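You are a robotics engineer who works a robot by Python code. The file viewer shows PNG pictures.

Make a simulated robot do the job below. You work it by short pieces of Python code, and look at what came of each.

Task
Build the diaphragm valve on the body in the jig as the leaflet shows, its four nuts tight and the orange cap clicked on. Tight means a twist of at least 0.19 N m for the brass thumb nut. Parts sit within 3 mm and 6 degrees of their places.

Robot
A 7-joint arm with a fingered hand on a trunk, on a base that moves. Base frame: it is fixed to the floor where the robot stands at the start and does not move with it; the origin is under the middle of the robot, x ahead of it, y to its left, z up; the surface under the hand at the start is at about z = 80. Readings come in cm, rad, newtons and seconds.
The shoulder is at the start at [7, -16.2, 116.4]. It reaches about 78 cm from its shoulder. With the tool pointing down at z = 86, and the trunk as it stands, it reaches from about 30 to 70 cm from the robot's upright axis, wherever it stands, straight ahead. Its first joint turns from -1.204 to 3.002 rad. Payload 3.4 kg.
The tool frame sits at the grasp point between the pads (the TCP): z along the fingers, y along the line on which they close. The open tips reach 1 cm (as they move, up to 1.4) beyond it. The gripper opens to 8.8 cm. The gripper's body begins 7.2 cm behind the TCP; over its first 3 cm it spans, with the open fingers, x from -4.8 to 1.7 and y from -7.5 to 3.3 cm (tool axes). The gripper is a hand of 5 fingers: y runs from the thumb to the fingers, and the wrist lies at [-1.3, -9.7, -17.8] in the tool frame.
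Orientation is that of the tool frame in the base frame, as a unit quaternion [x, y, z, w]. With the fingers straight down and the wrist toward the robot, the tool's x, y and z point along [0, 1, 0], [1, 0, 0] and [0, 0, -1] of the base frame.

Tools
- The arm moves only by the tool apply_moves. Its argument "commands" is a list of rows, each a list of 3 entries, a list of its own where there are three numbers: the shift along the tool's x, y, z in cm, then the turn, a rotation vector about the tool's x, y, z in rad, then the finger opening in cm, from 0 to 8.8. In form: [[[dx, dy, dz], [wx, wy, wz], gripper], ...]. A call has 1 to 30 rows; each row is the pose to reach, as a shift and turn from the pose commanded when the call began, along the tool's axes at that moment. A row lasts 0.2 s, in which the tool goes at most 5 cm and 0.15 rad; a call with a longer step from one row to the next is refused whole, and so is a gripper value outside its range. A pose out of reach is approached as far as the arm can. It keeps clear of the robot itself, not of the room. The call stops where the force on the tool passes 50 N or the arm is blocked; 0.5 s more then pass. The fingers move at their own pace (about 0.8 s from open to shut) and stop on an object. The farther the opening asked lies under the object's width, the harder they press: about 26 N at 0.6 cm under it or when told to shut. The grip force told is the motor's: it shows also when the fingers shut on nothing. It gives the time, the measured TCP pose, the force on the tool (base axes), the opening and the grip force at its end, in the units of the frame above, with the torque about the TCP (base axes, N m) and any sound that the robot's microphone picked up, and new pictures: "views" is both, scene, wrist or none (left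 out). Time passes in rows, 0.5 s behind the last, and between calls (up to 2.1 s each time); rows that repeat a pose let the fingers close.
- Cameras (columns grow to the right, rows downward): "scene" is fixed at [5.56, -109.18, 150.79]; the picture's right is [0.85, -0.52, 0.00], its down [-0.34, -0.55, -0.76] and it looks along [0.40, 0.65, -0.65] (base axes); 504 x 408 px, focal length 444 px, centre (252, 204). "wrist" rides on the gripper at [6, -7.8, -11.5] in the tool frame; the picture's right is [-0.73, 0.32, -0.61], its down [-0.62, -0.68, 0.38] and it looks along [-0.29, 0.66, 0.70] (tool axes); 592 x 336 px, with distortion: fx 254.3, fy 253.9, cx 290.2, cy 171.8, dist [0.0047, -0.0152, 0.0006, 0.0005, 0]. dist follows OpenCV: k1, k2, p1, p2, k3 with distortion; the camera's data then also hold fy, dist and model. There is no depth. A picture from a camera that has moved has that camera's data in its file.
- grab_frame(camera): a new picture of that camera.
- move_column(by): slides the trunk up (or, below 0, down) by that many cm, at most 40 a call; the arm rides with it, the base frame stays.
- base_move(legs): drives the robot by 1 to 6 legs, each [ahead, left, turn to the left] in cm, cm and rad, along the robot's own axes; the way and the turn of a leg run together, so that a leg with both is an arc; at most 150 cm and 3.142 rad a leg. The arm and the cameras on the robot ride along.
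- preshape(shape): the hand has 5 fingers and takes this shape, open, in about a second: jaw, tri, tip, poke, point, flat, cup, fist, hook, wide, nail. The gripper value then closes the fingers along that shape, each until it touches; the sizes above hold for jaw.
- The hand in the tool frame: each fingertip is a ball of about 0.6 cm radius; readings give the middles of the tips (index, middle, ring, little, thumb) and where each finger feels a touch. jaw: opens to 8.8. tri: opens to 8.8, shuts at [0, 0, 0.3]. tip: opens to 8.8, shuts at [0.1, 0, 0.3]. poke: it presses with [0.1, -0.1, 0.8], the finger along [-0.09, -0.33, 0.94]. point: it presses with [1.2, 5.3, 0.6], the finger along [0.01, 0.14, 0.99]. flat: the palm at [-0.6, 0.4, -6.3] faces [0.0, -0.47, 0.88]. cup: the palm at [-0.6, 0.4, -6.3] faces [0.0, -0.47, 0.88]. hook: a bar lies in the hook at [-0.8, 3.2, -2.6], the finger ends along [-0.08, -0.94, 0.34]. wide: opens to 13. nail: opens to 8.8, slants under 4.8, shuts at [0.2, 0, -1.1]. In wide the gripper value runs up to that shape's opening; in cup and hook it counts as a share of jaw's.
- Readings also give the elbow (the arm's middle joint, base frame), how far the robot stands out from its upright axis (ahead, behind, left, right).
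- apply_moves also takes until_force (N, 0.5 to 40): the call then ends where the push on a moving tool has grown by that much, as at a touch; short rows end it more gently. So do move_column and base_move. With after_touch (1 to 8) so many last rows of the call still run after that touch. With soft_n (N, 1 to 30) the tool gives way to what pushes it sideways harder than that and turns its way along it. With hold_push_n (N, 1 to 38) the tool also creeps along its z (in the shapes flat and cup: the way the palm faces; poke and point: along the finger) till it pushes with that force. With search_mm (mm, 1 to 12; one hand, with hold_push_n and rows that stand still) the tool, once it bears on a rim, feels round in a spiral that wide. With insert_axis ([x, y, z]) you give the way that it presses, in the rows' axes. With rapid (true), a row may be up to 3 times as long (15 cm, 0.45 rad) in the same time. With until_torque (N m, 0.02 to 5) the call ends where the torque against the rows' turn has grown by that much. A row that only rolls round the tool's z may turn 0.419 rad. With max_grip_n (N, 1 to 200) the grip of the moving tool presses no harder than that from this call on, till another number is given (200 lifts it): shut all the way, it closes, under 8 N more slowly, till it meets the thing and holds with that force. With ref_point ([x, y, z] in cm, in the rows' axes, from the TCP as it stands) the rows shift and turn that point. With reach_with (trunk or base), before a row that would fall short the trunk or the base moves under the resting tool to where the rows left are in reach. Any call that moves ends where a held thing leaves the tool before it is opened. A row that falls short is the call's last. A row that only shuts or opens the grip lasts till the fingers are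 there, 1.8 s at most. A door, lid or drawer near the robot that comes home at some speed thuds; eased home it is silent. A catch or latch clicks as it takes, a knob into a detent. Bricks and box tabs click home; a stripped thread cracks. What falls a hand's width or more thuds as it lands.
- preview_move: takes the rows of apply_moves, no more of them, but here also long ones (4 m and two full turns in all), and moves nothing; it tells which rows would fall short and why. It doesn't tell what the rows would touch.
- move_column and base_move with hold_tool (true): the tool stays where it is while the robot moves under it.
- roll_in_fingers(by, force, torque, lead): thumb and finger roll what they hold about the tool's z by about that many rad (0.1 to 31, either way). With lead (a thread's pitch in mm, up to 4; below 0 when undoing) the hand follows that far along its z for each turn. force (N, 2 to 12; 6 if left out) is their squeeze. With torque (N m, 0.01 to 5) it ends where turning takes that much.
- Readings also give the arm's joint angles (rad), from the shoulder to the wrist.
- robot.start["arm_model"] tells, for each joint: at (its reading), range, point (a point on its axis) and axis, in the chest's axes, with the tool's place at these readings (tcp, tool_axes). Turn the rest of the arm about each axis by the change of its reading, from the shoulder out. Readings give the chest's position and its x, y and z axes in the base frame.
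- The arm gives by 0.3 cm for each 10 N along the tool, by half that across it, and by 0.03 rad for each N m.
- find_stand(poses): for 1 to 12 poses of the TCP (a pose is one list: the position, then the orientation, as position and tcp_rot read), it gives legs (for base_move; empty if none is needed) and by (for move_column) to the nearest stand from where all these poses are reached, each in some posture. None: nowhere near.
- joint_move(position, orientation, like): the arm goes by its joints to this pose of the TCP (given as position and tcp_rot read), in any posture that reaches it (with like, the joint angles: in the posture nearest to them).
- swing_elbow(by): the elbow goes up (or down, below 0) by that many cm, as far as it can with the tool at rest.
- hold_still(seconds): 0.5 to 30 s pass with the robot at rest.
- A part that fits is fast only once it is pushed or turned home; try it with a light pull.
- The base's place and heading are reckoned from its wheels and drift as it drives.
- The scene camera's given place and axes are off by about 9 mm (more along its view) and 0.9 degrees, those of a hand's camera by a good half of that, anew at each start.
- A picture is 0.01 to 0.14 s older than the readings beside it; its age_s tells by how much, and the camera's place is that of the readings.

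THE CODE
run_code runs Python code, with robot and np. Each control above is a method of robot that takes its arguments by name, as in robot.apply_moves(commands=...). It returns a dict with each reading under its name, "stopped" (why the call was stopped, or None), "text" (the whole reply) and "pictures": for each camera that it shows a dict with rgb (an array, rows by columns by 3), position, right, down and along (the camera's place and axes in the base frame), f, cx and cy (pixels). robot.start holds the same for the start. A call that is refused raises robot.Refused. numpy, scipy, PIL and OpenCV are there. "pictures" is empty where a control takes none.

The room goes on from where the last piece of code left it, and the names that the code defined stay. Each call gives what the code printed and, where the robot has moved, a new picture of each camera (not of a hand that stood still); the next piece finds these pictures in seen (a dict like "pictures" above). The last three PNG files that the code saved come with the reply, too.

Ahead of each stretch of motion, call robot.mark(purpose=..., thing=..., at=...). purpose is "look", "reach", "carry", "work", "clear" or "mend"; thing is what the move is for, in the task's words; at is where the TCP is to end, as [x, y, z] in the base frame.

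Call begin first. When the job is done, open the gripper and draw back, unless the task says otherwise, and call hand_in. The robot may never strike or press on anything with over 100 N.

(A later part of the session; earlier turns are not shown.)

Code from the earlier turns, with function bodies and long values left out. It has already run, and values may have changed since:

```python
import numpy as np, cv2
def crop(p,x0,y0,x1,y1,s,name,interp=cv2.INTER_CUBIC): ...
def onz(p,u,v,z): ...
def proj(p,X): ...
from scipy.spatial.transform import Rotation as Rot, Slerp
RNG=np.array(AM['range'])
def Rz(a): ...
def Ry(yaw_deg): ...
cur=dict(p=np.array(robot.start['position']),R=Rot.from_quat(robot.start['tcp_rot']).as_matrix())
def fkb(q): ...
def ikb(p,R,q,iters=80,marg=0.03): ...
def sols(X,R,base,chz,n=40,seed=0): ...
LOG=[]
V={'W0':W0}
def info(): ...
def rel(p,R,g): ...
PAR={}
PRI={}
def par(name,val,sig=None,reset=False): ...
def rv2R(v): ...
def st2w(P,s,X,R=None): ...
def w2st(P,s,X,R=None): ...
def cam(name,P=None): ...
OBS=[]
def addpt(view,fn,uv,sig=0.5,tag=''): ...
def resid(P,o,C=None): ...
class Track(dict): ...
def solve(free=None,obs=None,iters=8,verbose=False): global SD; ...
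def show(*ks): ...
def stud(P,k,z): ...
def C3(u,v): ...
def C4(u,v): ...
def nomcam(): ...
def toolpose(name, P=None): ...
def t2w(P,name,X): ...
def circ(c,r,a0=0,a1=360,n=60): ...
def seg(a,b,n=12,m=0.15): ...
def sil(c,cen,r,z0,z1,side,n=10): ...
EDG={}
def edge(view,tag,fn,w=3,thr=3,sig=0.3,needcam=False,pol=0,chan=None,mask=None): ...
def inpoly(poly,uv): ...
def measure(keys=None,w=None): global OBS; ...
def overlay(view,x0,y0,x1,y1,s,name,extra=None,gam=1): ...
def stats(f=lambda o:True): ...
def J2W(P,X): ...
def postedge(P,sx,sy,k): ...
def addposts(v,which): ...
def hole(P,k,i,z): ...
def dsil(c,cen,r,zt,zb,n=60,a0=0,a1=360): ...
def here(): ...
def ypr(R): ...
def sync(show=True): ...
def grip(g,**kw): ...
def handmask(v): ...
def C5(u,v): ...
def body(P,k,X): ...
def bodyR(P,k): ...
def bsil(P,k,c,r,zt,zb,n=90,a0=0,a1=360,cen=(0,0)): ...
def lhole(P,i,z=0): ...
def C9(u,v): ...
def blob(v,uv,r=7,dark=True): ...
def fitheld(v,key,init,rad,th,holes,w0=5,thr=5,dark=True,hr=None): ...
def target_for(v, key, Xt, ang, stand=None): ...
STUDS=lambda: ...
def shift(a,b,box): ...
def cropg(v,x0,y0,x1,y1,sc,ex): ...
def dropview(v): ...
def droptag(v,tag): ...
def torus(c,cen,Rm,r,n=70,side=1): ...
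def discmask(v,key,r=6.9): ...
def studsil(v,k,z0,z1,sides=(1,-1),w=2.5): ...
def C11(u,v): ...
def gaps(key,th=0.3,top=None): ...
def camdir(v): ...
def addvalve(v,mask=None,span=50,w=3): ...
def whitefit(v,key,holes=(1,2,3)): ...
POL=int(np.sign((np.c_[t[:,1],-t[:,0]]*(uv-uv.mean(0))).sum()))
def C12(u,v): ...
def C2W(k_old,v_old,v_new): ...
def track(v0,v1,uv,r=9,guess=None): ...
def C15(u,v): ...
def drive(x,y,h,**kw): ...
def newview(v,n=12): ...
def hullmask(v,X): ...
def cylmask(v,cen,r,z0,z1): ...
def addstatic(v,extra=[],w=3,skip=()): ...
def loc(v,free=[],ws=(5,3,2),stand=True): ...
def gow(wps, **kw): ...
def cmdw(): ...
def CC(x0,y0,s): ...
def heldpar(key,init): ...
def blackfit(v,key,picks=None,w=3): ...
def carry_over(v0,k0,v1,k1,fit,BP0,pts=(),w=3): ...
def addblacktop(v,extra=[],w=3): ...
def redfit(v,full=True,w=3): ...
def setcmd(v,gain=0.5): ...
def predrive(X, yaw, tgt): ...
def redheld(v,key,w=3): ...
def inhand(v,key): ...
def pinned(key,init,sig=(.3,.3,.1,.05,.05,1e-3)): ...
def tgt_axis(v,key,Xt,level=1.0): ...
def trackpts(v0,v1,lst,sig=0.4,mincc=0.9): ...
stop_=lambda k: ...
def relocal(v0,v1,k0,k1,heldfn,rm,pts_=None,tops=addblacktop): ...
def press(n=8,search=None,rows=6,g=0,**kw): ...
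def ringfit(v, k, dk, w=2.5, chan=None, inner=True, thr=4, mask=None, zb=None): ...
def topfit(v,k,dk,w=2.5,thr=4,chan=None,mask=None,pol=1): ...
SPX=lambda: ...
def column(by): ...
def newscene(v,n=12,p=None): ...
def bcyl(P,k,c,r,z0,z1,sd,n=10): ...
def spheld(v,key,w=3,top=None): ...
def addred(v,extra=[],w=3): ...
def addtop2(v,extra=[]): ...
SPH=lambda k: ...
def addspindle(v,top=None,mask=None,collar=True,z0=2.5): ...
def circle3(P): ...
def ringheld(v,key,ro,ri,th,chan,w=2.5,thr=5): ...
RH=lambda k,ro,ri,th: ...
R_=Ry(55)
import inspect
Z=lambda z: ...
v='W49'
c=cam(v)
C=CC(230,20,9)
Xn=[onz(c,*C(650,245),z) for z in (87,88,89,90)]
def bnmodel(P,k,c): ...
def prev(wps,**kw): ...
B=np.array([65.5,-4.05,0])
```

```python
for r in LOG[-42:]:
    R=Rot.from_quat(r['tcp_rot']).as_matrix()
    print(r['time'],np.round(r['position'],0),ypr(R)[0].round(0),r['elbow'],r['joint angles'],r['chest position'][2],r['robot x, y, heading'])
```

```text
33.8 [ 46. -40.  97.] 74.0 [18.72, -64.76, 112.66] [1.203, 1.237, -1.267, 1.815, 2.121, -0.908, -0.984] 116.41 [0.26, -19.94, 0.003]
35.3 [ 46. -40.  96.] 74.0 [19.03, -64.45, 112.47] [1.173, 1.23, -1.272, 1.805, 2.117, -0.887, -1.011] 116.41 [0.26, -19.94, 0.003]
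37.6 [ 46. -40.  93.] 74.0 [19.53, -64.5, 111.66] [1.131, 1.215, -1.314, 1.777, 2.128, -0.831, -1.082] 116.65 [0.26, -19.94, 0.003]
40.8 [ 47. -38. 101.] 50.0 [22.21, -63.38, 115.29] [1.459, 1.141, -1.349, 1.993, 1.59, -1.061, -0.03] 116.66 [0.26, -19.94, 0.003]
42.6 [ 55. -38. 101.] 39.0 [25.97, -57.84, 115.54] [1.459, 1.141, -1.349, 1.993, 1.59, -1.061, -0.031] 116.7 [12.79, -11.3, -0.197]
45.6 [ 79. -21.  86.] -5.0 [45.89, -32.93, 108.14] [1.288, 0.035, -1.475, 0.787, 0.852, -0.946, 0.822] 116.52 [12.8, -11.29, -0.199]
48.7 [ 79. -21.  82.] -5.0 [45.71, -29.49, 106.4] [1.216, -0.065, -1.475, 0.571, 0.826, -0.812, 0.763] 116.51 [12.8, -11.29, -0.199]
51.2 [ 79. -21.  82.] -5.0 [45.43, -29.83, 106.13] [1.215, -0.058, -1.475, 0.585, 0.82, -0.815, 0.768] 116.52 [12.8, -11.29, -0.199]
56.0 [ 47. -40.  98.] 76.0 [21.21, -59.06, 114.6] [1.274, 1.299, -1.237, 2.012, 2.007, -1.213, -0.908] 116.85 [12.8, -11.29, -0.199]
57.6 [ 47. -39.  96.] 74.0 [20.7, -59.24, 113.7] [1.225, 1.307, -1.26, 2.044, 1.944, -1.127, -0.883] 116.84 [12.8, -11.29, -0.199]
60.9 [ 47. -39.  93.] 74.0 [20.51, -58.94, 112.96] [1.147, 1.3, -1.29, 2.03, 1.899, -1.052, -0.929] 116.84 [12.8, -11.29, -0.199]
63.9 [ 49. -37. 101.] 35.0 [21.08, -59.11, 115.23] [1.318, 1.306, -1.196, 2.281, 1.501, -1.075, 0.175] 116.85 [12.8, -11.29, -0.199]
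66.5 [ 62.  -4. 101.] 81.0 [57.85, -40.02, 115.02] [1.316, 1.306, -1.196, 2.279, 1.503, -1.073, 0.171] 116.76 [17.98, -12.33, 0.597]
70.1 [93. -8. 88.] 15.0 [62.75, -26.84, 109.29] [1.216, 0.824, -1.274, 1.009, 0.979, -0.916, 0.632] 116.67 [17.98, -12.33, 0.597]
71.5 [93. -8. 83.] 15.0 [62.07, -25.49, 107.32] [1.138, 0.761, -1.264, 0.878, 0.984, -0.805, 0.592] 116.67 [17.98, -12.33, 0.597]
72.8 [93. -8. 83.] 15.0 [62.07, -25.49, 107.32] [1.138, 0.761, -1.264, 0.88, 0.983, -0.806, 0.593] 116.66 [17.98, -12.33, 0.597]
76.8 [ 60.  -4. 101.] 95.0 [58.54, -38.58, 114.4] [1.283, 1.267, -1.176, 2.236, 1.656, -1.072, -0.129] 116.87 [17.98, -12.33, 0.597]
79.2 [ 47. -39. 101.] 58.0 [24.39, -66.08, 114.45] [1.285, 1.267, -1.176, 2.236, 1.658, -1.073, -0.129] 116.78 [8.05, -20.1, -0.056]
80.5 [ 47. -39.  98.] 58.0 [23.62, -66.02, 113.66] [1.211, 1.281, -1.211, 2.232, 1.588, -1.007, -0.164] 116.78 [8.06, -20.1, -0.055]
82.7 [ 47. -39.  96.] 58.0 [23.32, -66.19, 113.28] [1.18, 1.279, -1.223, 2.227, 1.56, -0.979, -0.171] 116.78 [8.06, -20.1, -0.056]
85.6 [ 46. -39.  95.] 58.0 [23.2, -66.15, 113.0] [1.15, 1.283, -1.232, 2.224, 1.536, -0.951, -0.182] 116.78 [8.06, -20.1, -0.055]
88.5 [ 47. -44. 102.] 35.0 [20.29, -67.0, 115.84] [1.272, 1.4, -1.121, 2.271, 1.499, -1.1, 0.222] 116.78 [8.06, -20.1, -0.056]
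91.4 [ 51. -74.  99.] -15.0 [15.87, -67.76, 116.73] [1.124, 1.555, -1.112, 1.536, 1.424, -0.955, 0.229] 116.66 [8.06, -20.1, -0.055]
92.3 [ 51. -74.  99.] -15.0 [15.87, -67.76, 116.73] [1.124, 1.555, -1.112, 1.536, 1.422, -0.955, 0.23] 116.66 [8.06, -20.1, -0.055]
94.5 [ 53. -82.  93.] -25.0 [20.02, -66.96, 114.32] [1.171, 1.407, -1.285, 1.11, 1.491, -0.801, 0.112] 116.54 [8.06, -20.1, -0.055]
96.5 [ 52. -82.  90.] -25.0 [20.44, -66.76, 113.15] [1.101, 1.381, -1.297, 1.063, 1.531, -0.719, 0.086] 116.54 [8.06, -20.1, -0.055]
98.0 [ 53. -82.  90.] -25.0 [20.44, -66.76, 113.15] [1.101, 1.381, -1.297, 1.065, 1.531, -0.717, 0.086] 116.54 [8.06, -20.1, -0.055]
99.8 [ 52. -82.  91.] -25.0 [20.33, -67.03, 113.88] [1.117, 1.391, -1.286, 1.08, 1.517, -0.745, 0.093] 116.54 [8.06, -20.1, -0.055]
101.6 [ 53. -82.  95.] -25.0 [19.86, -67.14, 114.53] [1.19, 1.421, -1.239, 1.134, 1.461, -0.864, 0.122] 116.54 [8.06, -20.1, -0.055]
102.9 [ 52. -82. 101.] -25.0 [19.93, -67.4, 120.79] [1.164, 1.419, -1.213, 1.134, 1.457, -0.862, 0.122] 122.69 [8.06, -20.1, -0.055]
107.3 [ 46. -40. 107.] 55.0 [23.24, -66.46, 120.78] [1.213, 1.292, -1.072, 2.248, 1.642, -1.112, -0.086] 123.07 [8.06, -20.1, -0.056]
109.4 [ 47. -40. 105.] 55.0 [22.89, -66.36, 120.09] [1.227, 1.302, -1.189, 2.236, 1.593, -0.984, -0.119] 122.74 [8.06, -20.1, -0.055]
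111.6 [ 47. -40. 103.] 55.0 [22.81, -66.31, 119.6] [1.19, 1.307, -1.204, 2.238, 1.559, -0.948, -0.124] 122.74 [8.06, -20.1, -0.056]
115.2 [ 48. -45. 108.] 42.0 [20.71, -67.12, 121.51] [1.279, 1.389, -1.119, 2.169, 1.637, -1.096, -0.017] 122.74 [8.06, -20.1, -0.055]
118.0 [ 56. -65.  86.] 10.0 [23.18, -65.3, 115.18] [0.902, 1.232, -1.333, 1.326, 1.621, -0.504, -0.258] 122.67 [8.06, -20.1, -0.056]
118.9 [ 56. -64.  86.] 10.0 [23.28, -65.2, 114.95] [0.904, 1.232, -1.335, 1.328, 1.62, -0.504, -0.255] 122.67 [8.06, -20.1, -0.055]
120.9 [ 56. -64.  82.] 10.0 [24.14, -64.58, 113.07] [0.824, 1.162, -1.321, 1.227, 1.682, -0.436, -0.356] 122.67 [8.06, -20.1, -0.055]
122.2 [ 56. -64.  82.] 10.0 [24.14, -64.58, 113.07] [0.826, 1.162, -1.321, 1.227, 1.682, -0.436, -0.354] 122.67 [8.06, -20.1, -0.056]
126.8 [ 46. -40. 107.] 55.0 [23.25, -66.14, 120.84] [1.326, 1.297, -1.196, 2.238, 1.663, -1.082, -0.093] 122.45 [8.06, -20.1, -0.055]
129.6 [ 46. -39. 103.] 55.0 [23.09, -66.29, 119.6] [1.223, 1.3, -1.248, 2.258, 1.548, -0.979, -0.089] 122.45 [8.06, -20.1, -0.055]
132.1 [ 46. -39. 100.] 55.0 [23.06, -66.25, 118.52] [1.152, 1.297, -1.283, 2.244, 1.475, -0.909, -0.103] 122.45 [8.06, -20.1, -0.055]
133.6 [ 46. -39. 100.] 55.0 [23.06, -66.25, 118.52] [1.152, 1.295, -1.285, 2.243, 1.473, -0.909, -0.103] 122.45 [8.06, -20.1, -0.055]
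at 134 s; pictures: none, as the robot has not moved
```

```python
def simarm(wps,q0=None,base=None,chz=None,step=2.0):
    r=cur['r']; q=np.array(r['joint angles'] if q0 is None else q0)[None]; bx,by,h=base or r['robot x, y, heading']; chz=chz or r['chest position'][2]
    p0,R0=cmdw(); out=[]
    for X,R in wps:
        X=np.array(X,float); rv=Rot.from_matrix(R0.T@R).as_rotvec(); n=max(int(max(np.linalg.norm(X-p0)/step,np.linalg.norm(rv)/0.08)),1)
        for s in np.arange(1,n+1)/n:
            Xi=p0+s*(X-p0); Ri=R0@rv2R(s*rv)
            q,e,P=ikb(Rz(-h)@(Xi-[bx,by,chz]),Rz(-h)@Ri,q.copy())
            out.append((Xi,q[0].copy(),e[0],P[0]@Rz(h).T+[bx,by,chz]))
        p0,R0=X,R
    return out
def segdist(a,b,p):
    t=np.clip((p-a)@(b-a)/((b-a)@(b-a)),0,1); return np.linalg.norm(a+t*(b-a)-p)
SPT=np.array([46.5,-39.6,104.9])
def simrep(wps,every=3,**kw):
    o=simarm(wps,**kw)
    for i,(X,q,e,P) in enumerate(o):
        if i%every==0 or i==len(o)-1:
            print(X.round(0),q.round(2),'e',round(e,2),'elbow',P[3].round(0),'d up/fore',round(segdist(P[1],P[3],SPT),1),round(segdist(P[4],P[5],SPT),1),round(np.linalg.norm(P[3]-SPT),1))
simrep([(Z(107.5),R_),(B+[0,0,95],Ry(60)),(B+[0,0,87.2],Ry(60))])
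for s in sols(B+[0,0,87.2],Ry(60),tuple(cur['r']['robot x, y, heading']),122.45,n=200): print(s[0].round(2),round(s[1],2),s[2].round(1))
```

```text
[ 46. -39. 102.] [ 1.38  1.33 -1.45  2.26  1.56 -0.91 -0.12] e 0.0 elbow [ 23. -66. 121.] d up/fore 34.7 18.1 39.2
[ 47. -38. 107.] [ 1.76  1.26 -1.7   2.25  1.68 -0.93 -0.05] e 0.0 elbow [ 25. -66. 124.] d up/fore 34.7 21.3 39.2
[ 50. -33. 105.] [ 1.74  1.06 -1.76  2.18  1.55 -0.84  0.12] e 0.0 elbow [ 30. -63. 125.] d up/fore 32.2 18.1 34.7
[ 53. -28. 103.] [ 1.7   0.85 -1.79  2.08  1.45 -0.79  0.24] e 0.0 elbow [ 35. -59. 125.] d up/fore 28.9 16.6 30.0
[ 55. -23. 102.] [ 1.65  0.66 -1.79  1.93  1.39 -0.76  0.3 ] e 0.0 elbow [ 39. -54. 124.] d up/fore 25.0 16.0 25.2
[ 58. -18. 100.] [ 1.6   0.47 -1.78  1.74  1.39 -0.74  0.29] e 0.0 elbow [ 42. -49. 123.] d up/fore 20.8 15.6 20.8
[ 61. -12.  98.] [ 1.54  0.28 -1.75  1.5   1.43 -0.74  0.21] e 0.0 elbow [ 44. -44. 121.] d up/fore 16.7 14.9 16.7
[64. -7. 96.] [ 1.46  0.08 -1.7   1.19  1.49 -0.75  0.04] e 0.0 elbow [ 45. -38. 119.] d up/fore 14.0 15.3 14.0
[66. -4. 92.] [ 1.34 -0.11 -1.63  0.85  1.53 -0.75 -0.18] e 0.0 elbow [ 44. -32. 115.] d up/fore 13.2 15.9 13.2
[66. -4. 87.] [ 1.21 -0.18 -1.57  0.67  1.51 -0.71 -0.34] e 0.0 elbow [ 43. -30. 112.] d up/fore 12.8 15.0 12.8
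[ 1.21 -0.18 -1.58  0.67  1.51 -0.71 -0.34] 0.22 [ 42.6 -29.6 112. ]
[ 1.11 -0.19 -1.29  0.67 -1.91  0.82  2.77] 0.21 [ 41.7 -29.3 110.1]
[ 1.33 -0.2  -1.93  0.67 -1.23  0.57  2.77] 0.2 [ 43.3 -29.2 114.4]
at 134 s; pictures: none, as the robot has not moved
```

```python
def ikl(p,R,q,iters=12,marg=0.02):
    q=q.copy()
    for it in range(iters):
        t,Rq,P,A=fkb(q)
        e=np.c_[p-t,20*Rot.from_matrix(R@Rq.transpose(0,2,1)).as_rotvec()]
        J=np.concatenate([np.cross(A,t[:,None]-P).transpose(0,2,1),20*A.transpose(0,2,1)],1)
        dq=np.einsum('nji,njk,nk->ni',J,np.linalg.inv(J@J.transpose(0,2,1)+0.1*np.eye(6)),e)
        q=np.clip(q+dq,RNG[:,0]+marg,RNG[:,1]-marg)
    return q,np.linalg.norm(e,axis=1),P
def simarm(wps,q0=None,base=None,chz=None,step=2.0,start=None):
    r=cur['r']; q=np.array(r['joint angles'] if q0 is None else q0)[None]; bx,by,h=base or r['robot x, y, heading']; chz=chz or r['chest position'][2]
    p0,R0=start or cmdw(); out=[]
    for X,R in wps:
        X=np.array(X,float); rv=Rot.from_matrix(R0.T@R).as_rotvec(); n=max(int(max(np.linalg.norm(X-p0)/step,np.linalg.norm(rv)/0.08)),1)
        for s in np.arange(1,n+1)/n:
            Xi=p0+s*(X-p0); Ri=R0@rv2R(s*rv)
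            q,e,P=ikl(Rz(-h)@(Xi-[bx,by,chz]),Rz(-h)@Ri,q.copy())
            out.append((Xi,q[0].copy(),e[0],P[0]@Rz(h).T+[bx,by,chz]))
        p0,R0=X,R
    return out
simrep([(Z(107.5),R_),(B+[0,0,95],Ry(60)),(B+[0,0,87.2],Ry(60))],every=2)
# check the simulation against an earlier move
a=[r for r in LOG if abs(r['time']-42.6)<.05][0]
simrep([([79,-21,86],Ry(-5))],q0=a['joint angles'],base=tuple(a['robot x, y, heading']),chz=116.6,start=(np.array(a['position']),Rot.from_quat(a['tcp_rot']).as_matrix()),every=50)
```

```text
[ 46. -39. 102.] [ 1.2   1.32 -1.25  2.26  1.55 -0.96 -0.12] e 0.0 elbow [ 22. -66. 120.] d up/fore 34.4 18.1 38.7
[ 46. -39. 108.] [ 1.32  1.31 -1.17  2.26  1.68 -1.09 -0.09] e 0.0 elbow [ 23. -66. 121.] d up/fore 34.6 22.6 39.0
[ 48. -36. 106.] [ 1.31  1.18 -1.2   2.23  1.57 -1.09  0.01] e 0.0 elbow [ 27. -65. 120.] d up/fore 32.5 20.1 35.2
[ 50. -33. 105.] [ 1.31  1.04 -1.24  2.18  1.47 -1.09  0.1 ] e 0.0 elbow [ 30. -63. 119.] d up/fore 29.9 18.1 31.3
[ 52. -29. 104.] [ 1.31  0.91 -1.27  2.12  1.39 -1.09  0.15] e 0.0 elbow [ 34. -60. 118.] d up/fore 26.9 16.3 27.5
[ 53. -26. 103.] [ 1.3   0.78 -1.3   2.03  1.32 -1.09  0.19] e 0.0 elbow [ 36. -57. 117.] d up/fore 23.6 14.6 23.7
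[ 55. -23. 102.] [ 1.3   0.65 -1.33  1.93  1.27 -1.08  0.2 ] e 0.0 elbow [ 39. -54. 116.] d up/fore 20.1 13.0 20.1
[ 57. -19. 100.] [ 1.29  0.53 -1.35  1.8   1.24 -1.06  0.19] e 0.0 elbow [ 41. -51. 115.] d up/fore 16.6 11.6 16.6
[ 59. -16.  99.] [ 1.29  0.41 -1.37  1.66  1.22 -1.04  0.17] e 0.0 elbow [ 42. -48. 115.] d up/fore 13.4 10.3 13.4
[ 61. -12.  98.] [ 1.28  0.28 -1.38  1.5   1.22 -1.01  0.12] e 0.0 elbow [ 43. -44. 114.] d up/fore 10.9 10.1 10.9
[63. -9. 97.] [ 1.28  0.14 -1.39  1.3   1.23 -0.98  0.04] e 0.0 elbow [ 44. -40. 114.] d up/fore 9.6 11.3 9.6
[65. -6. 96.] [ 1.28 -0.01 -1.39  1.06  1.27 -0.94 -0.08] e 0.0 elbow [ 44. -35. 114.] d up/fore 10.6 13.8 10.6
[66. -4. 92.] [ 1.23 -0.12 -1.39  0.85  1.3  -0.87 -0.21] e 0.0 elbow [ 43. -32. 113.] d up/fore 11.8 14.9 11.8
[66. -4. 87.] [ 1.15 -0.18 -1.38  0.67  1.32 -0.78 -0.36] e 0.0 elbow [ 42. -29. 111.] d up/fore 12.5 14.7 12.5
[ 57. -37. 100.] [ 1.45  1.11 -1.36  1.97  1.53 -1.04  0.04] e 0.0 elbow [ 27. -57. 115.] d up/fore 26.4 14.0 28.0
[ 79. -21.  86.] [ 1.29  0.05 -1.49  0.81  0.85 -0.94  0.84] e 0.0 elbow [ 46. -33. 108.] d up/fore 7.5 11.9 7.5
at 134 s; pictures: none, as the robot has not moved
```

```python
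R_b=Ry(60)
Bh=B+R_b@np.array([0.15,0,0])
wp=[(Z(108.5),R_,5.0),(np.array([62.5,-9.5,103.5]),Ry(59),6.0),(Bh+[0,0,92.5],R_b,6.4)]
o=simarm([(w[0],w[1]) for w in wp]); print(min(np.linalg.norm(P[3]-SPT) for X,q,e,P in o),min(segdist(P[4],P[5],SPT) for X,q,e,P in o))
robot.mark(purpose='reach',thing='blue bonnet',at=[65.4,-4.0,87.1])
r=gow(wp,v=[2.2,4.0,3.5],rnd=2.5); info()
newview('W50'); overlay('W50',100,80,400,336,3,'a.png',extra=bnmodel(PAR,'bn',cam('W50')))
```

```text
10.763860024666064 13.959112183644038
t 138.4 p [65.45, -4.04, 92.38] ypr [60.2   0.25  0.05] F [0.0, 0.7, -0.6] M [0.0, 0.0, 0.01] g 6.45 0.2 stop None
    joints allow a turn about the tool's z of : [1.222, -0.175]
    shape tri
    fingertips [[0.67, 3.66, 0.33], [-0.68, 3.81, 0.3], [-2.13, -0.58, -4.73], [-3.03, -0.73, -5.21], [-0.06, -3.8, 0.29]]
    joint angles [1.244, -0.131, -1.421, 0.819, 1.335, -0.855, -0.218]
    elbow [43.13, -31.37, 113.35]
    robot x, y, heading [8.06, -20.1, -0.055]
    chest position [8.09, -20.29, 122.68]
at 138 s; pictures: scene, wrist, a.png
```

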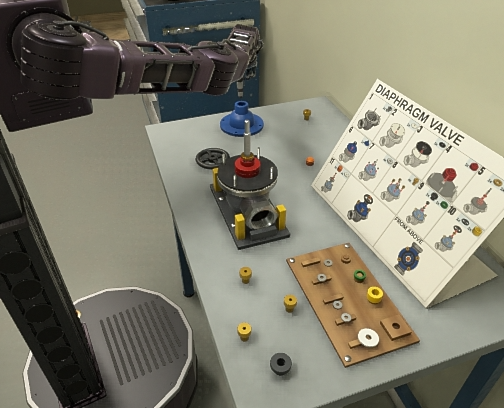

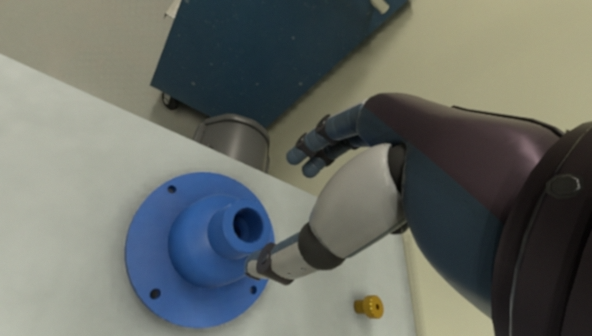

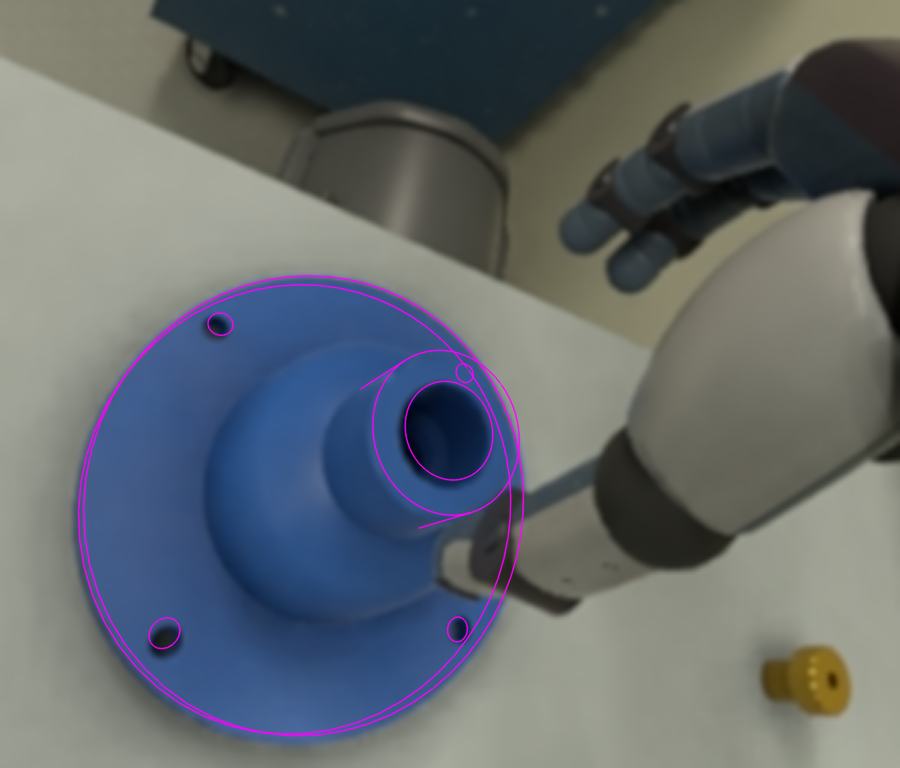

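```python
newscene('S50')
BCH=[-1,-0.2,1.2]
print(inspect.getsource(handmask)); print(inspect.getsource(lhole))
par('bnh',[0.37],[0.05])
def bonfit(v,k,holes=(),w=3,mask=[],neck=True,a0=0,a1=360):
    d=PAR['bnd']
    nm=[hullmask(v,np.r_[body(PAR,k,circ([0,0,d[3]],d[2]+0.15)),body(PAR,k,circ([0,0,d[5]],d[2]+0.15)),body(PAR,k,circ([0,0,2.5],4.0))])]
    edge(v,k+'_f',lambda P,c:bsil(P,k,c,P['bnd'][0],P['bnd'][1]-0.05,0.05,n=90,a0=a0,a1=a1),needcam=True,w=w,thr=8,chan=BCH,pol=-POL,mask=nm+mask)
    for h in holes:
        edge(v,k+'_h%d'%h,(lambda P,h=h:body(P,k,circ([5.875*np.cos(h*np.pi/2),5.875*np.sin(h*np.pi/2),P['bnd'][1]],P['bnh'][0],n=16))),w=2,thr=5,chan=[0,0,1],pol=POL,mask=mask)
    if neck: edge(v,k+'_b',lambda P:body(P,k,circ([0,0,P['bnd'][3]],P['bnd'][4],n=30)),w=w,thr=6,chan=[0,0,1],pol=POL,mask=mask)
v='W50'
bonfit(v,'bn',holes=(1,2,3)); bonfit('W49','bn')
for w in (4,2.5,2):
    measure(lambda k:k[1].startswith('bn_'),w=w); solve(free=['bn','bnd','bnh','v_W50'])
show('bn','bnd','bnh','v_W50'); print(np.degrees(PAR['bn'][5]))
overlay('W50',115,160,295,336,5,'a.png',extra=[bnmodel(PAR,'bn',cam('W50'))[2]])
crop(V['W50'],340,280,400,330,12,'b.png')
```

```text
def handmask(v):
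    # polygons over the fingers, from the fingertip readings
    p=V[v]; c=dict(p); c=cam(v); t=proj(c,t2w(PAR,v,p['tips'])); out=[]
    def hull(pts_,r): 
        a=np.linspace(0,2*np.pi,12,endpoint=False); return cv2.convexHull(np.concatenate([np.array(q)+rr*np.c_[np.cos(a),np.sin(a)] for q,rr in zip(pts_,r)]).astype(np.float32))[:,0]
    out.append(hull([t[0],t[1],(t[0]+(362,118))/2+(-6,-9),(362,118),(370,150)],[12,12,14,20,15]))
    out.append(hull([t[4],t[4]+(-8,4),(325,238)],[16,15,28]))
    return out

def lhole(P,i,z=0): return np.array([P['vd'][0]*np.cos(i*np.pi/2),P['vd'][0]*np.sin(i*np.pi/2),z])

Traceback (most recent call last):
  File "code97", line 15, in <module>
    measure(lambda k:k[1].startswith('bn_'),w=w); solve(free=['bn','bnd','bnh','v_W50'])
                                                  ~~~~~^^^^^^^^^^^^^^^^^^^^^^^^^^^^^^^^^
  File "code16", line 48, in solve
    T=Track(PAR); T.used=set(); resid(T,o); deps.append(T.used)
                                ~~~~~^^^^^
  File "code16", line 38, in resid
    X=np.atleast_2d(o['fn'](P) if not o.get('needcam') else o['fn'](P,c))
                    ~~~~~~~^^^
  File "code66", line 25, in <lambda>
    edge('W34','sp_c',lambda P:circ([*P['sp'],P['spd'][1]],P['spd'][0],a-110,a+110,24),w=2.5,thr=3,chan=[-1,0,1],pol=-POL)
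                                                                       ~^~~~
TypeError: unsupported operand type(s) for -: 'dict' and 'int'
at 138 s; pictures: none, as the robot has not moved
```

```python
bad=[]
for o_ in OBS:
    try: resid(PAR,o_)
    except Exception as e: bad.append((o_['view'],o_['tag']))
print(bad)
OBS[:]=[o_ for o_ in OBS if (o_['view'],o_['tag']) not in bad]
for k in bad: EDG.pop(k,None)
for w in (4,2.5,2):
    measure(lambda k:k[1].startswith('bn_'),w=w); solve(free=['bn','bnd','bnh','v_W50'])
show('bn','bnd','bnh','v_W50'); print(np.degrees(PAR['bn'][5]))
overlay('W50',115,160,295,336,5,'a.png',extra=[bnmodel(PAR,'bn',cam('W50'))[2]])
crop(V['W50'],340,280,400,330,12,'b.png')
```

```text
[('W34', 'sp_c'), ('W35', 'sp_c')]
fit: n 250 median|r| 0.176
fit: n 252 median|r| 0.165
fit: n 252 median|r| 0.166
bn [65.628 -3.894 80.308 -0.    -0.     0.755] +- [0.022 0.029 0.018 0.001 0.001 0.002]
bnd [6.693 0.7   2.    7.022 1.235 4.8  ] +- [0.007 0.026 0.4   0.022 0.006 1.   ]
bnh [0.34] +- [0.004]
v_W50 [ 0.1604  0.2106 -0.2071  0.0021 -0.0005  0.001 ] +- [0.034 0.037 0.026 0.001 0.001 0.002]
43.23557245609759
at 138 s; pictures: a.png, b.png
```

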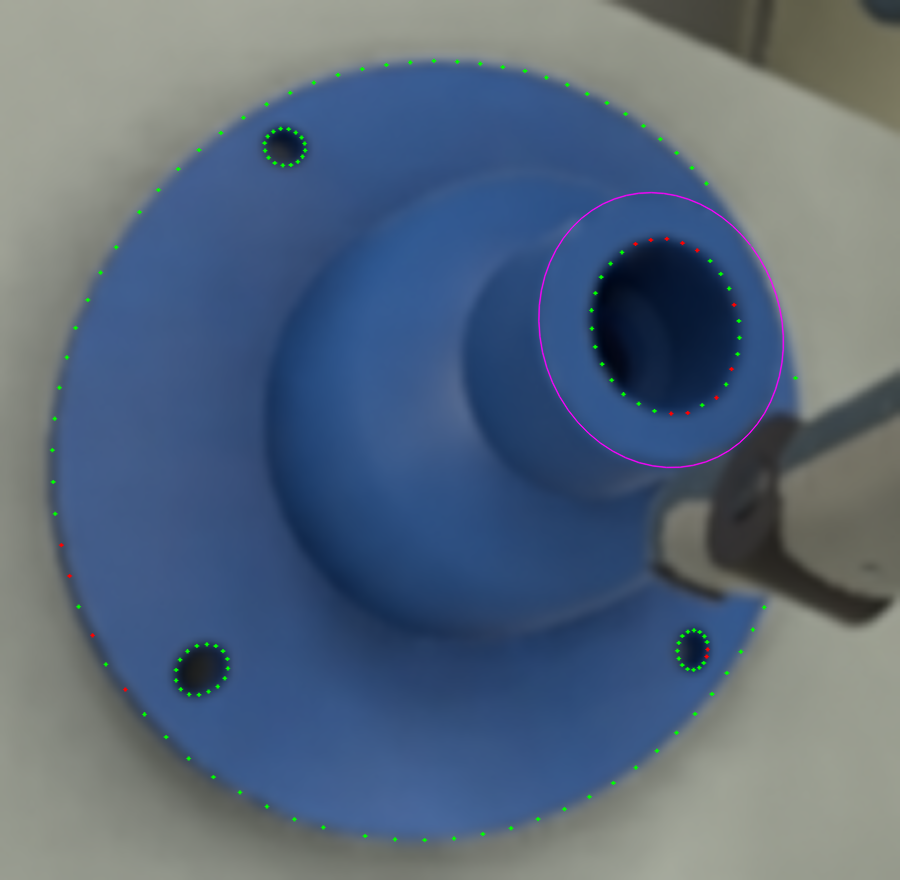

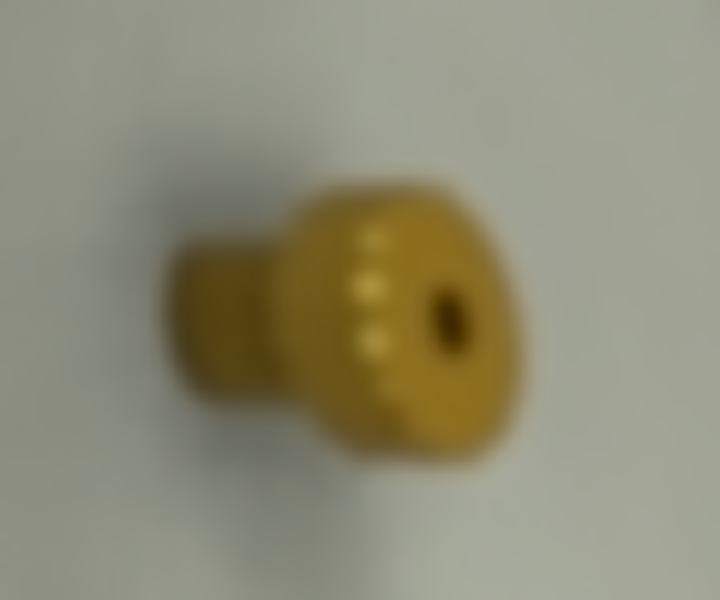

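```python
setcmd('W50')
Xn=body(PAR,'bn',[0,0,PAR['bnd'][3]]); Xg=Xn-R_b@np.array([-0.1,0,0])+[0,0,-0.42]; print(Xg)
r=gow([(Xg+[0,0,2.5],R_b,6.0),(Xg,R_b,5.4)],v=1.6,rnd=1.5,until_force=5)
newview('W51'); bonfit('W51','bn',holes=(1,2)); loc('W51',stand=False)
o,R=toolpose('W51'); print('neck top in tool',R.T@(Xn-o))
overlay('W51',150,110,390,336,4,'a.png',extra=[bnmodel(PAR,'bn',cam('W51'))[2]])
```

```text
[65.53913751 -3.84416413 86.90981877]
t 140.9 p [65.36, -3.91, 86.99] ypr [60.34  0.17  0.19] F [0.8, -0.7, -0.2] M [0.0, -0.03, 0.03] g 5.59 0.1 stop None
    joints allow a turn about the tool's z of : [0.0, 0.0]
fit: n 123 median|r| 0.184
fit: n 119 median|r| 0.157
fit: n 119 median|r| 0.156
v_W51 [ 0.1564  0.1402 -0.2038  0.0016  0.0018 -0.0013] +- [0.017 0.019 0.011 0.001 0.001 0.001]
neck top in tool [-0.18714478 -0.05629436 -0.39537194]
at 141 s; pictures: scene, wrist, a.png
```

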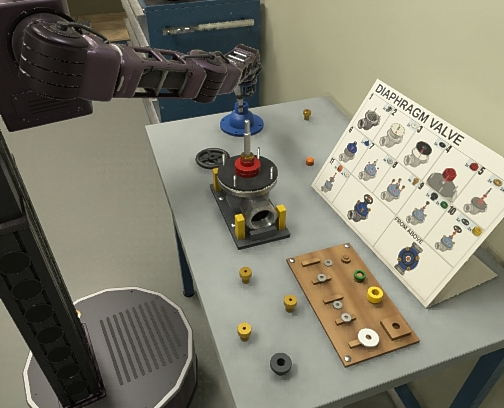

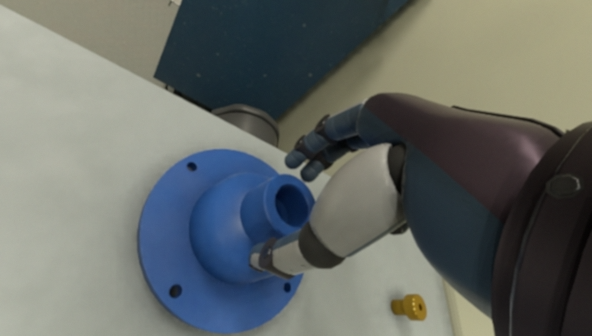

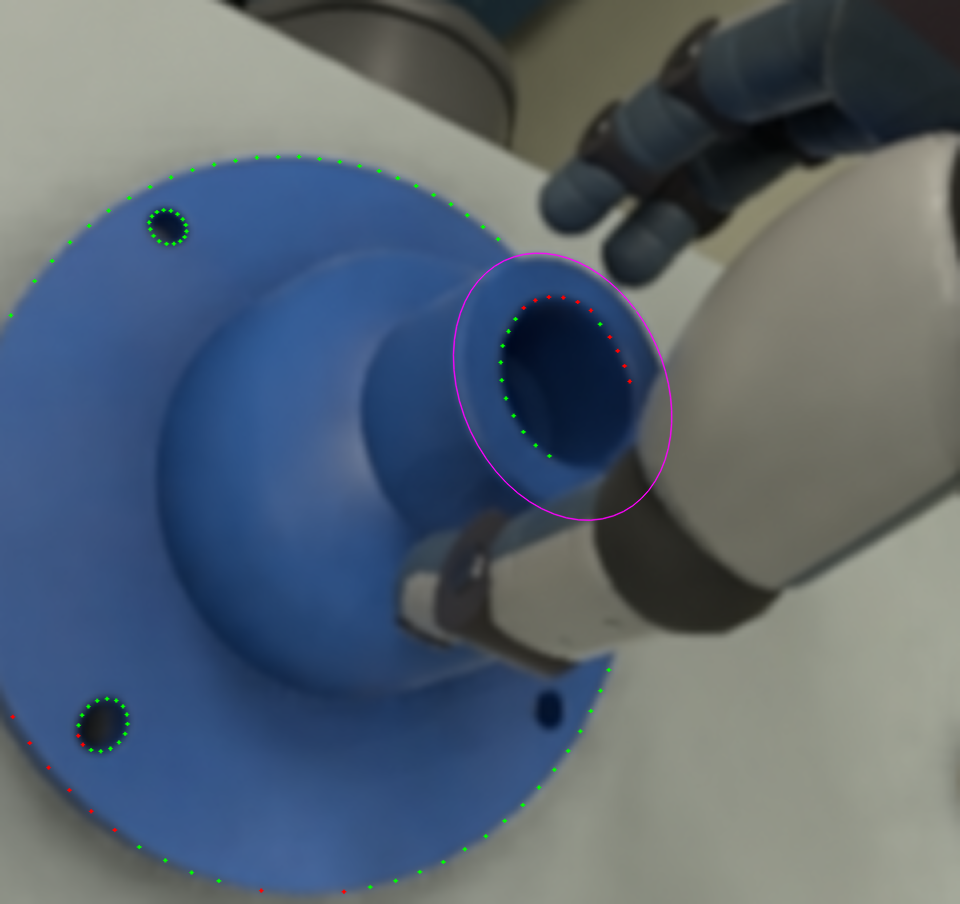

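```python
r=grip(0,max_grip_n=15); info()
T_=[t for t in r['touch'] if t is not None]; print(circle3(T_) if len(T_)>=3 else T_)
newview('W52'); overlay('W52',130,110,390,336,4,'a.png',extra=bnmodel(PAR,'bn',cam('W52')))
```

```text
t 142.6 p [65.39, -3.91, 86.99] ypr [60.34  0.25  0.05] F [0.5, 1.4, 0.8] M [0.03, 0.0, -0.01] g 3.06 14.4 stop None
    mean force : [0.17, 0.56, 0.08]
    touch : [[0.58, 1.65, 0.27], [-0.7, 1.87, 0.25], None, None, [0.0, -1.98, 0.33]]
    joints allow a turn about the tool's z of : [0.0, 0.0]
    shape tri
    fingertips [[0.88, 2.14, 0.28], [-0.73, 2.21, 0.34], [-2.08, -0.62, -4.97], [-3.03, -0.64, -5.56], [-0.01, -2.34, 0.26]]
    joint angles [1.15, -0.208, -1.395, 0.618, 1.356, -0.771, -0.391]
    elbow [41.59, -29.18, 111.22]
    robot x, y, heading [8.06, -20.1, -0.055]
    chest position [8.1, -20.25, 122.68]
(array([-0.37266129, -0.05912023]), np.float64(1.9566950478836185))
at 143 s; pictures: scene, wrist, a.png
```

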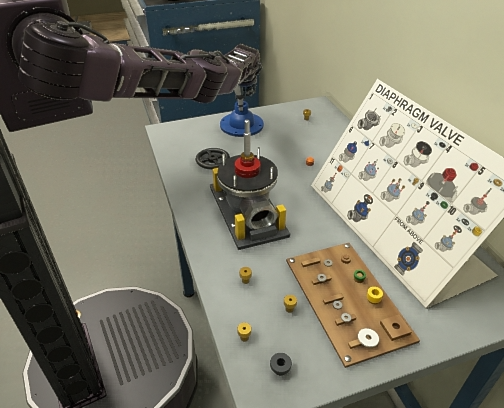

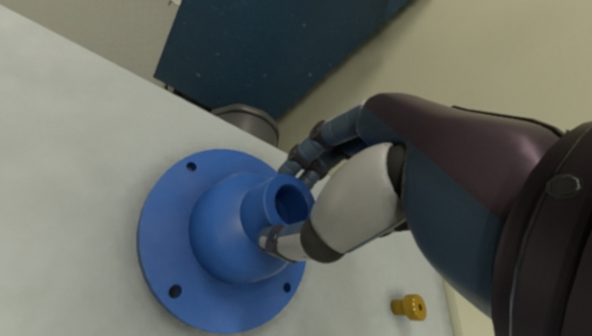

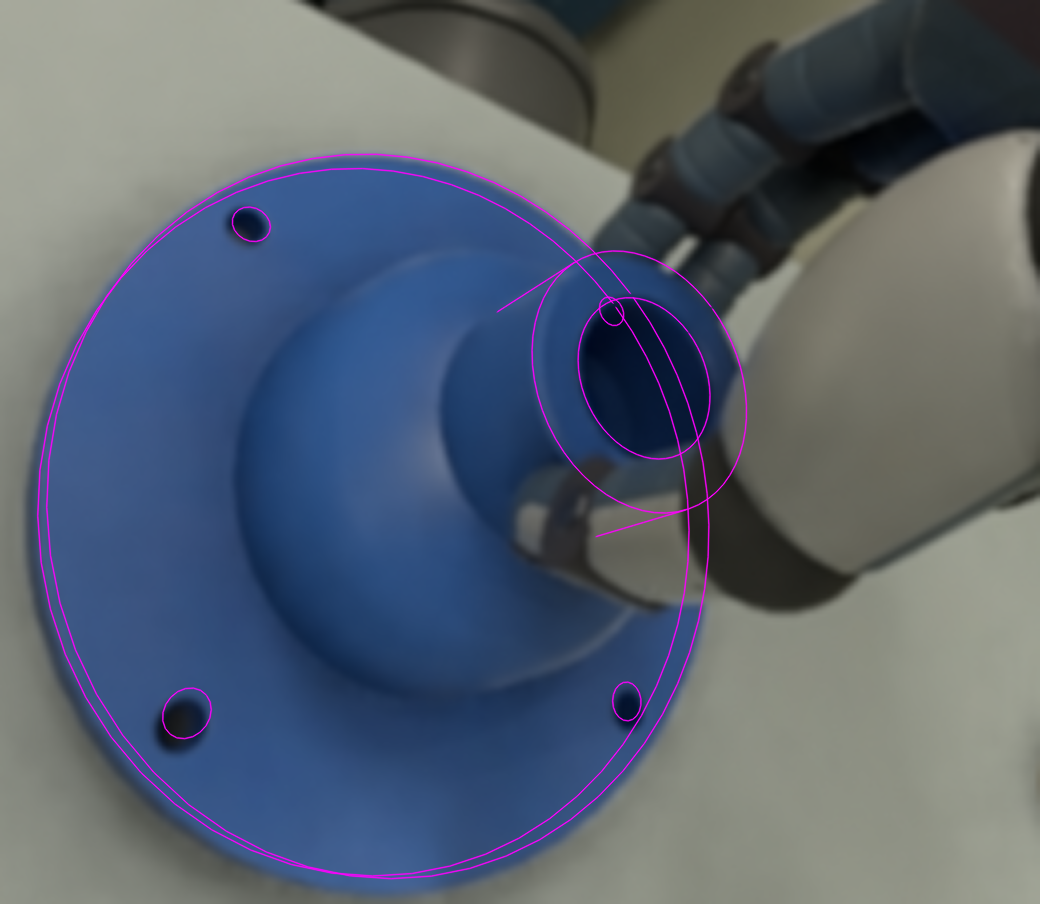

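```python
PAR['v_W52'][:]=PAR['v_W51']; bonfit('W52','bn',holes=(1,2,3)); loc('W52',stand=False)
print(inhand('W52','bn'))
p_,R_v=target_for('W52','bn',[46.49,-39.59,106.4],0.581); Xv,Rv=st2w(PAR,cur['stand'],p_,R_v); print(Xv,ypr(Rv))
setcmd('W52',0)
X0_=cmdw()[0]
wp=[(X0_+[0,0,4],R_b,0),(np.array([61,-12,108]),Ry(58),0),(np.array([54,-25.5,113.4]),Ry(54),0),(Xv,Rv,0)]
o=simarm([(w[0],w[1]) for w in wp]); print(min(np.linalg.norm(P[3]-SPT) for X,q,e,P in o),min(segdist(P[4],P[5],SPT) for X,q,e,P in o),max(e for X,q,e,P in o),o[-1][1])
robot.mark(purpose='carry',thing='blue bonnet',at=[46.4,-39.5,99.3])
r=gow(wp,v=[1.8,3.0,3.0,2.6],rnd=2.5); info()
newview('W53'); crop(V['W53'],100,100,400,336,3,'a.png')
```

```text
fit: n 126 median|r| 0.16
fit: n 126 median|r| 0.164
fit: n 125 median|r| 0.163
v_W52 [ 0.1331  0.1512 -0.2073  0.0013  0.0008 -0.0008] +- [0.016 0.022 0.012 0.001 0.001 0.001]
(array([-0.21, -0.07,  6.62]), array([-0.  , -0.02]))
[ 46.40291288 -39.41451816 113.02273516] [50.36  0.04  0.23]
10.668514603733993 13.629379964664386 4.729797604534315e-14 [ 1.43944016  1.2772477  -1.0915172   2.23345592  1.74082641 -1.22460615  0.04472326]
t 147.8 p [46.45, -39.78, 113.42] ypr [50.38  0.52  0.42] F [-0.1, -0.5, -5.2] M [0.03, -0.02, 0.05] g 2.78 14.7 stop None
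    touch : [[0.48, 1.54, 0.27], [-0.7, 1.92, 0.32], None, None, [-0.04, -1.77, 0.3]]
    joints allow a turn about the tool's z of : [2.443, -1.396]
    shape tri
    fingertips [[0.71, 1.8, 0.24], [-0.73, 2.21, 0.34], [-2.18, -0.43, -5.49], [-3.11, -0.39, -5.9], [-0.05, -2.28, 0.22]]
    joint angles [1.62, 1.276, -1.265, 2.224, 1.773, -1.204, 0.054]
    elbow [24.11, -65.81, 123.79]
    robot x, y, heading [8.06, -20.1, -0.056]
    chest position [7.96, -20.48, 122.33]
at 148 s; pictures: scene, wrist, a.png
```

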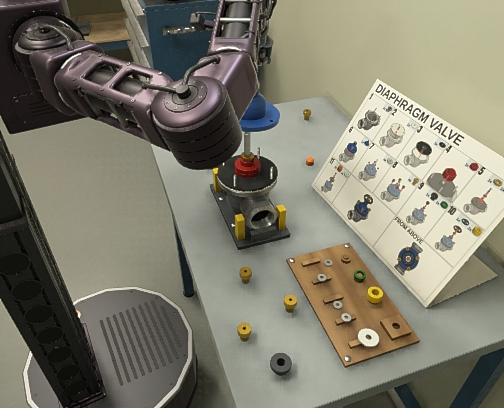

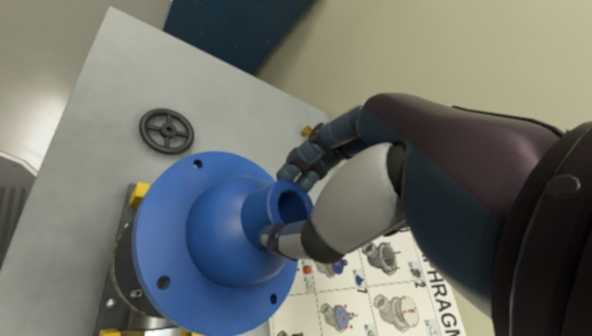

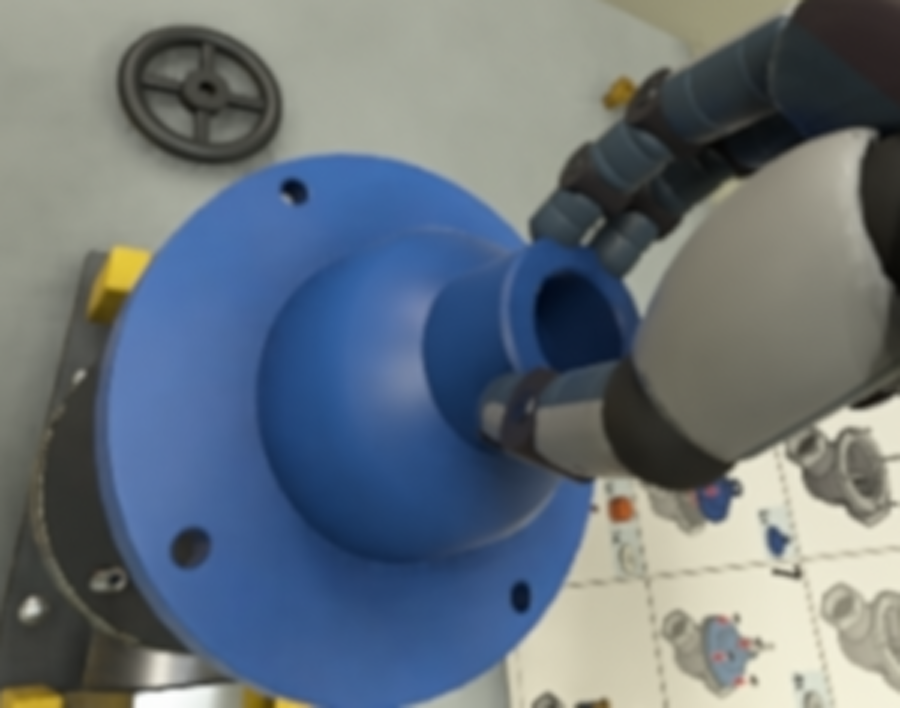

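```python
def carry(v0,k0,v1,k1):
    o0,R0=toolpose(v0); o1,R1=toolpose(v1); Q=R1@R0.T; Rb=Q@bodyR(PAR,k0); X=o1+Q@(PAR[k0][:3]-o0)
    zb=Rb[:,2]; ax=np.cross([0,0,1],zb); Rt=rv2R(ax); a_=np.arctan2(*(Rt.T@Rb)[[1,0],0])
    heldpar(k1,[*X,ax[0],ax[1],a_])
def bonmask(v,k,pad=0.25):
    d=PAR['bnd']; return [hullmask(v,np.r_[body(PAR,k,circ([0,0,0],d[0]+pad)),body(PAR,k,circ([0,0,d[1]],d[0]+pad)),body(PAR,k,circ([0,0,d[3]],d[2]+pad))])]
v='W53'; carry('W52','bn',v,'h53'); C=CC(100,100,3)
for h,uv in ((1,(292,192)),(2,(191,547)),(3,(521,596))): addpt(v,(lambda P,h=h:body(P,'h53',lhole(P,h,P['bnd'][1]))),C(*uv),1.0,'man')
addpt(v,lambda P:body(P,'h53',[0,0,P['bnd'][3]]),C(579,325),1.5,'man')
solve(free=['h53']); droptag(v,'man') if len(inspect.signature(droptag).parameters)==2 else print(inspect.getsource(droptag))
bonfit(v,'h53',holes=(1,2,3))
for w in (4,2.5,2): measure(lambda k:k[0]==v,w=w); solve(free=['h53'])
m_=bonmask(v,'h53'); addstatic(v,m_); addblacktop(v,m_)
loc(v,['h53'],stand=False)
print(inhand(v,'h53'),np.degrees(PAR['h53'][5]),toolpose(v)[0],ypr(toolpose(v)[1]))
overlay(v,90,100,340,336,4,'a.png',extra=[bnmodel(PAR,'h53',cam(v))[2]])
```

```text
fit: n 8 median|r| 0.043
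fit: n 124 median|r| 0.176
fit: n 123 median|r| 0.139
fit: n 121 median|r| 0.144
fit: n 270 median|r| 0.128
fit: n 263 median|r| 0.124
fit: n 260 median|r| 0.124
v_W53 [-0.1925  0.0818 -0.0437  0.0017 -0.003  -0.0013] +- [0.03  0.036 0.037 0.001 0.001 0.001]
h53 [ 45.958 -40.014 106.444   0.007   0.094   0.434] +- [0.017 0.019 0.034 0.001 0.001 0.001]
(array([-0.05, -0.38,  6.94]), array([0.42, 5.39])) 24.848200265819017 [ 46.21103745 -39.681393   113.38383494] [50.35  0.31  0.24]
at 148 s; pictures: a.png
```

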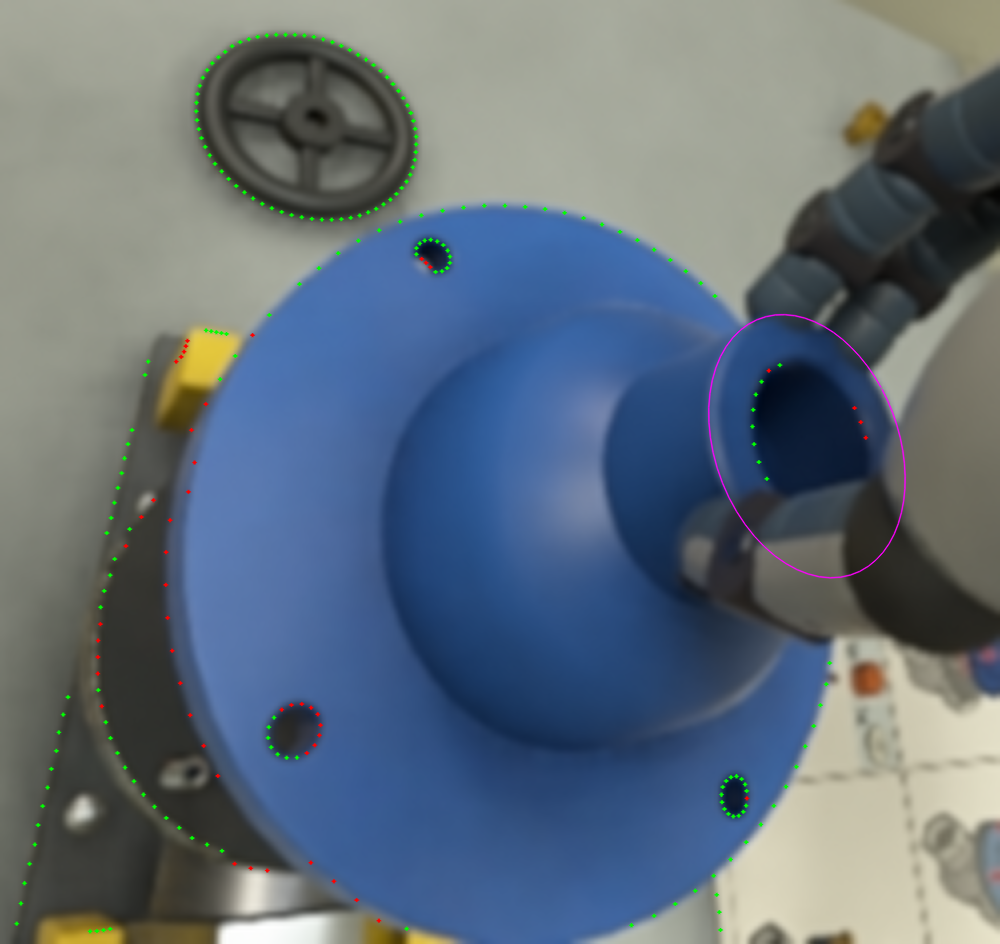

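```python
newview('W54'); v='W54'
g_=robot.grab_frame(camera='wrist'); print({k:g_[k] for k in g_ if k not in('pictures',)})
d_=V['W54']['rgb'].astype(float)-V['W53']['rgb'].astype(float); print(np.abs(d_).max())
for uv in [(198,163),(163,282),(273,298),(167,131)]: print(track('W53','W54',uv,7)[0]-uv)
crop(V['W54'],240,130,340,270,7,'a.png')
```

```text
{'stopped': None, 'text': 'taken', 'taken': ''}
9.25
[-0.00460815 -0.00234985]
[-0.00015259  0.00177002]
[-0.00085449  0.00286865]
[0.00332642 0.00559998]
at 148 s; pictures: a.png
```

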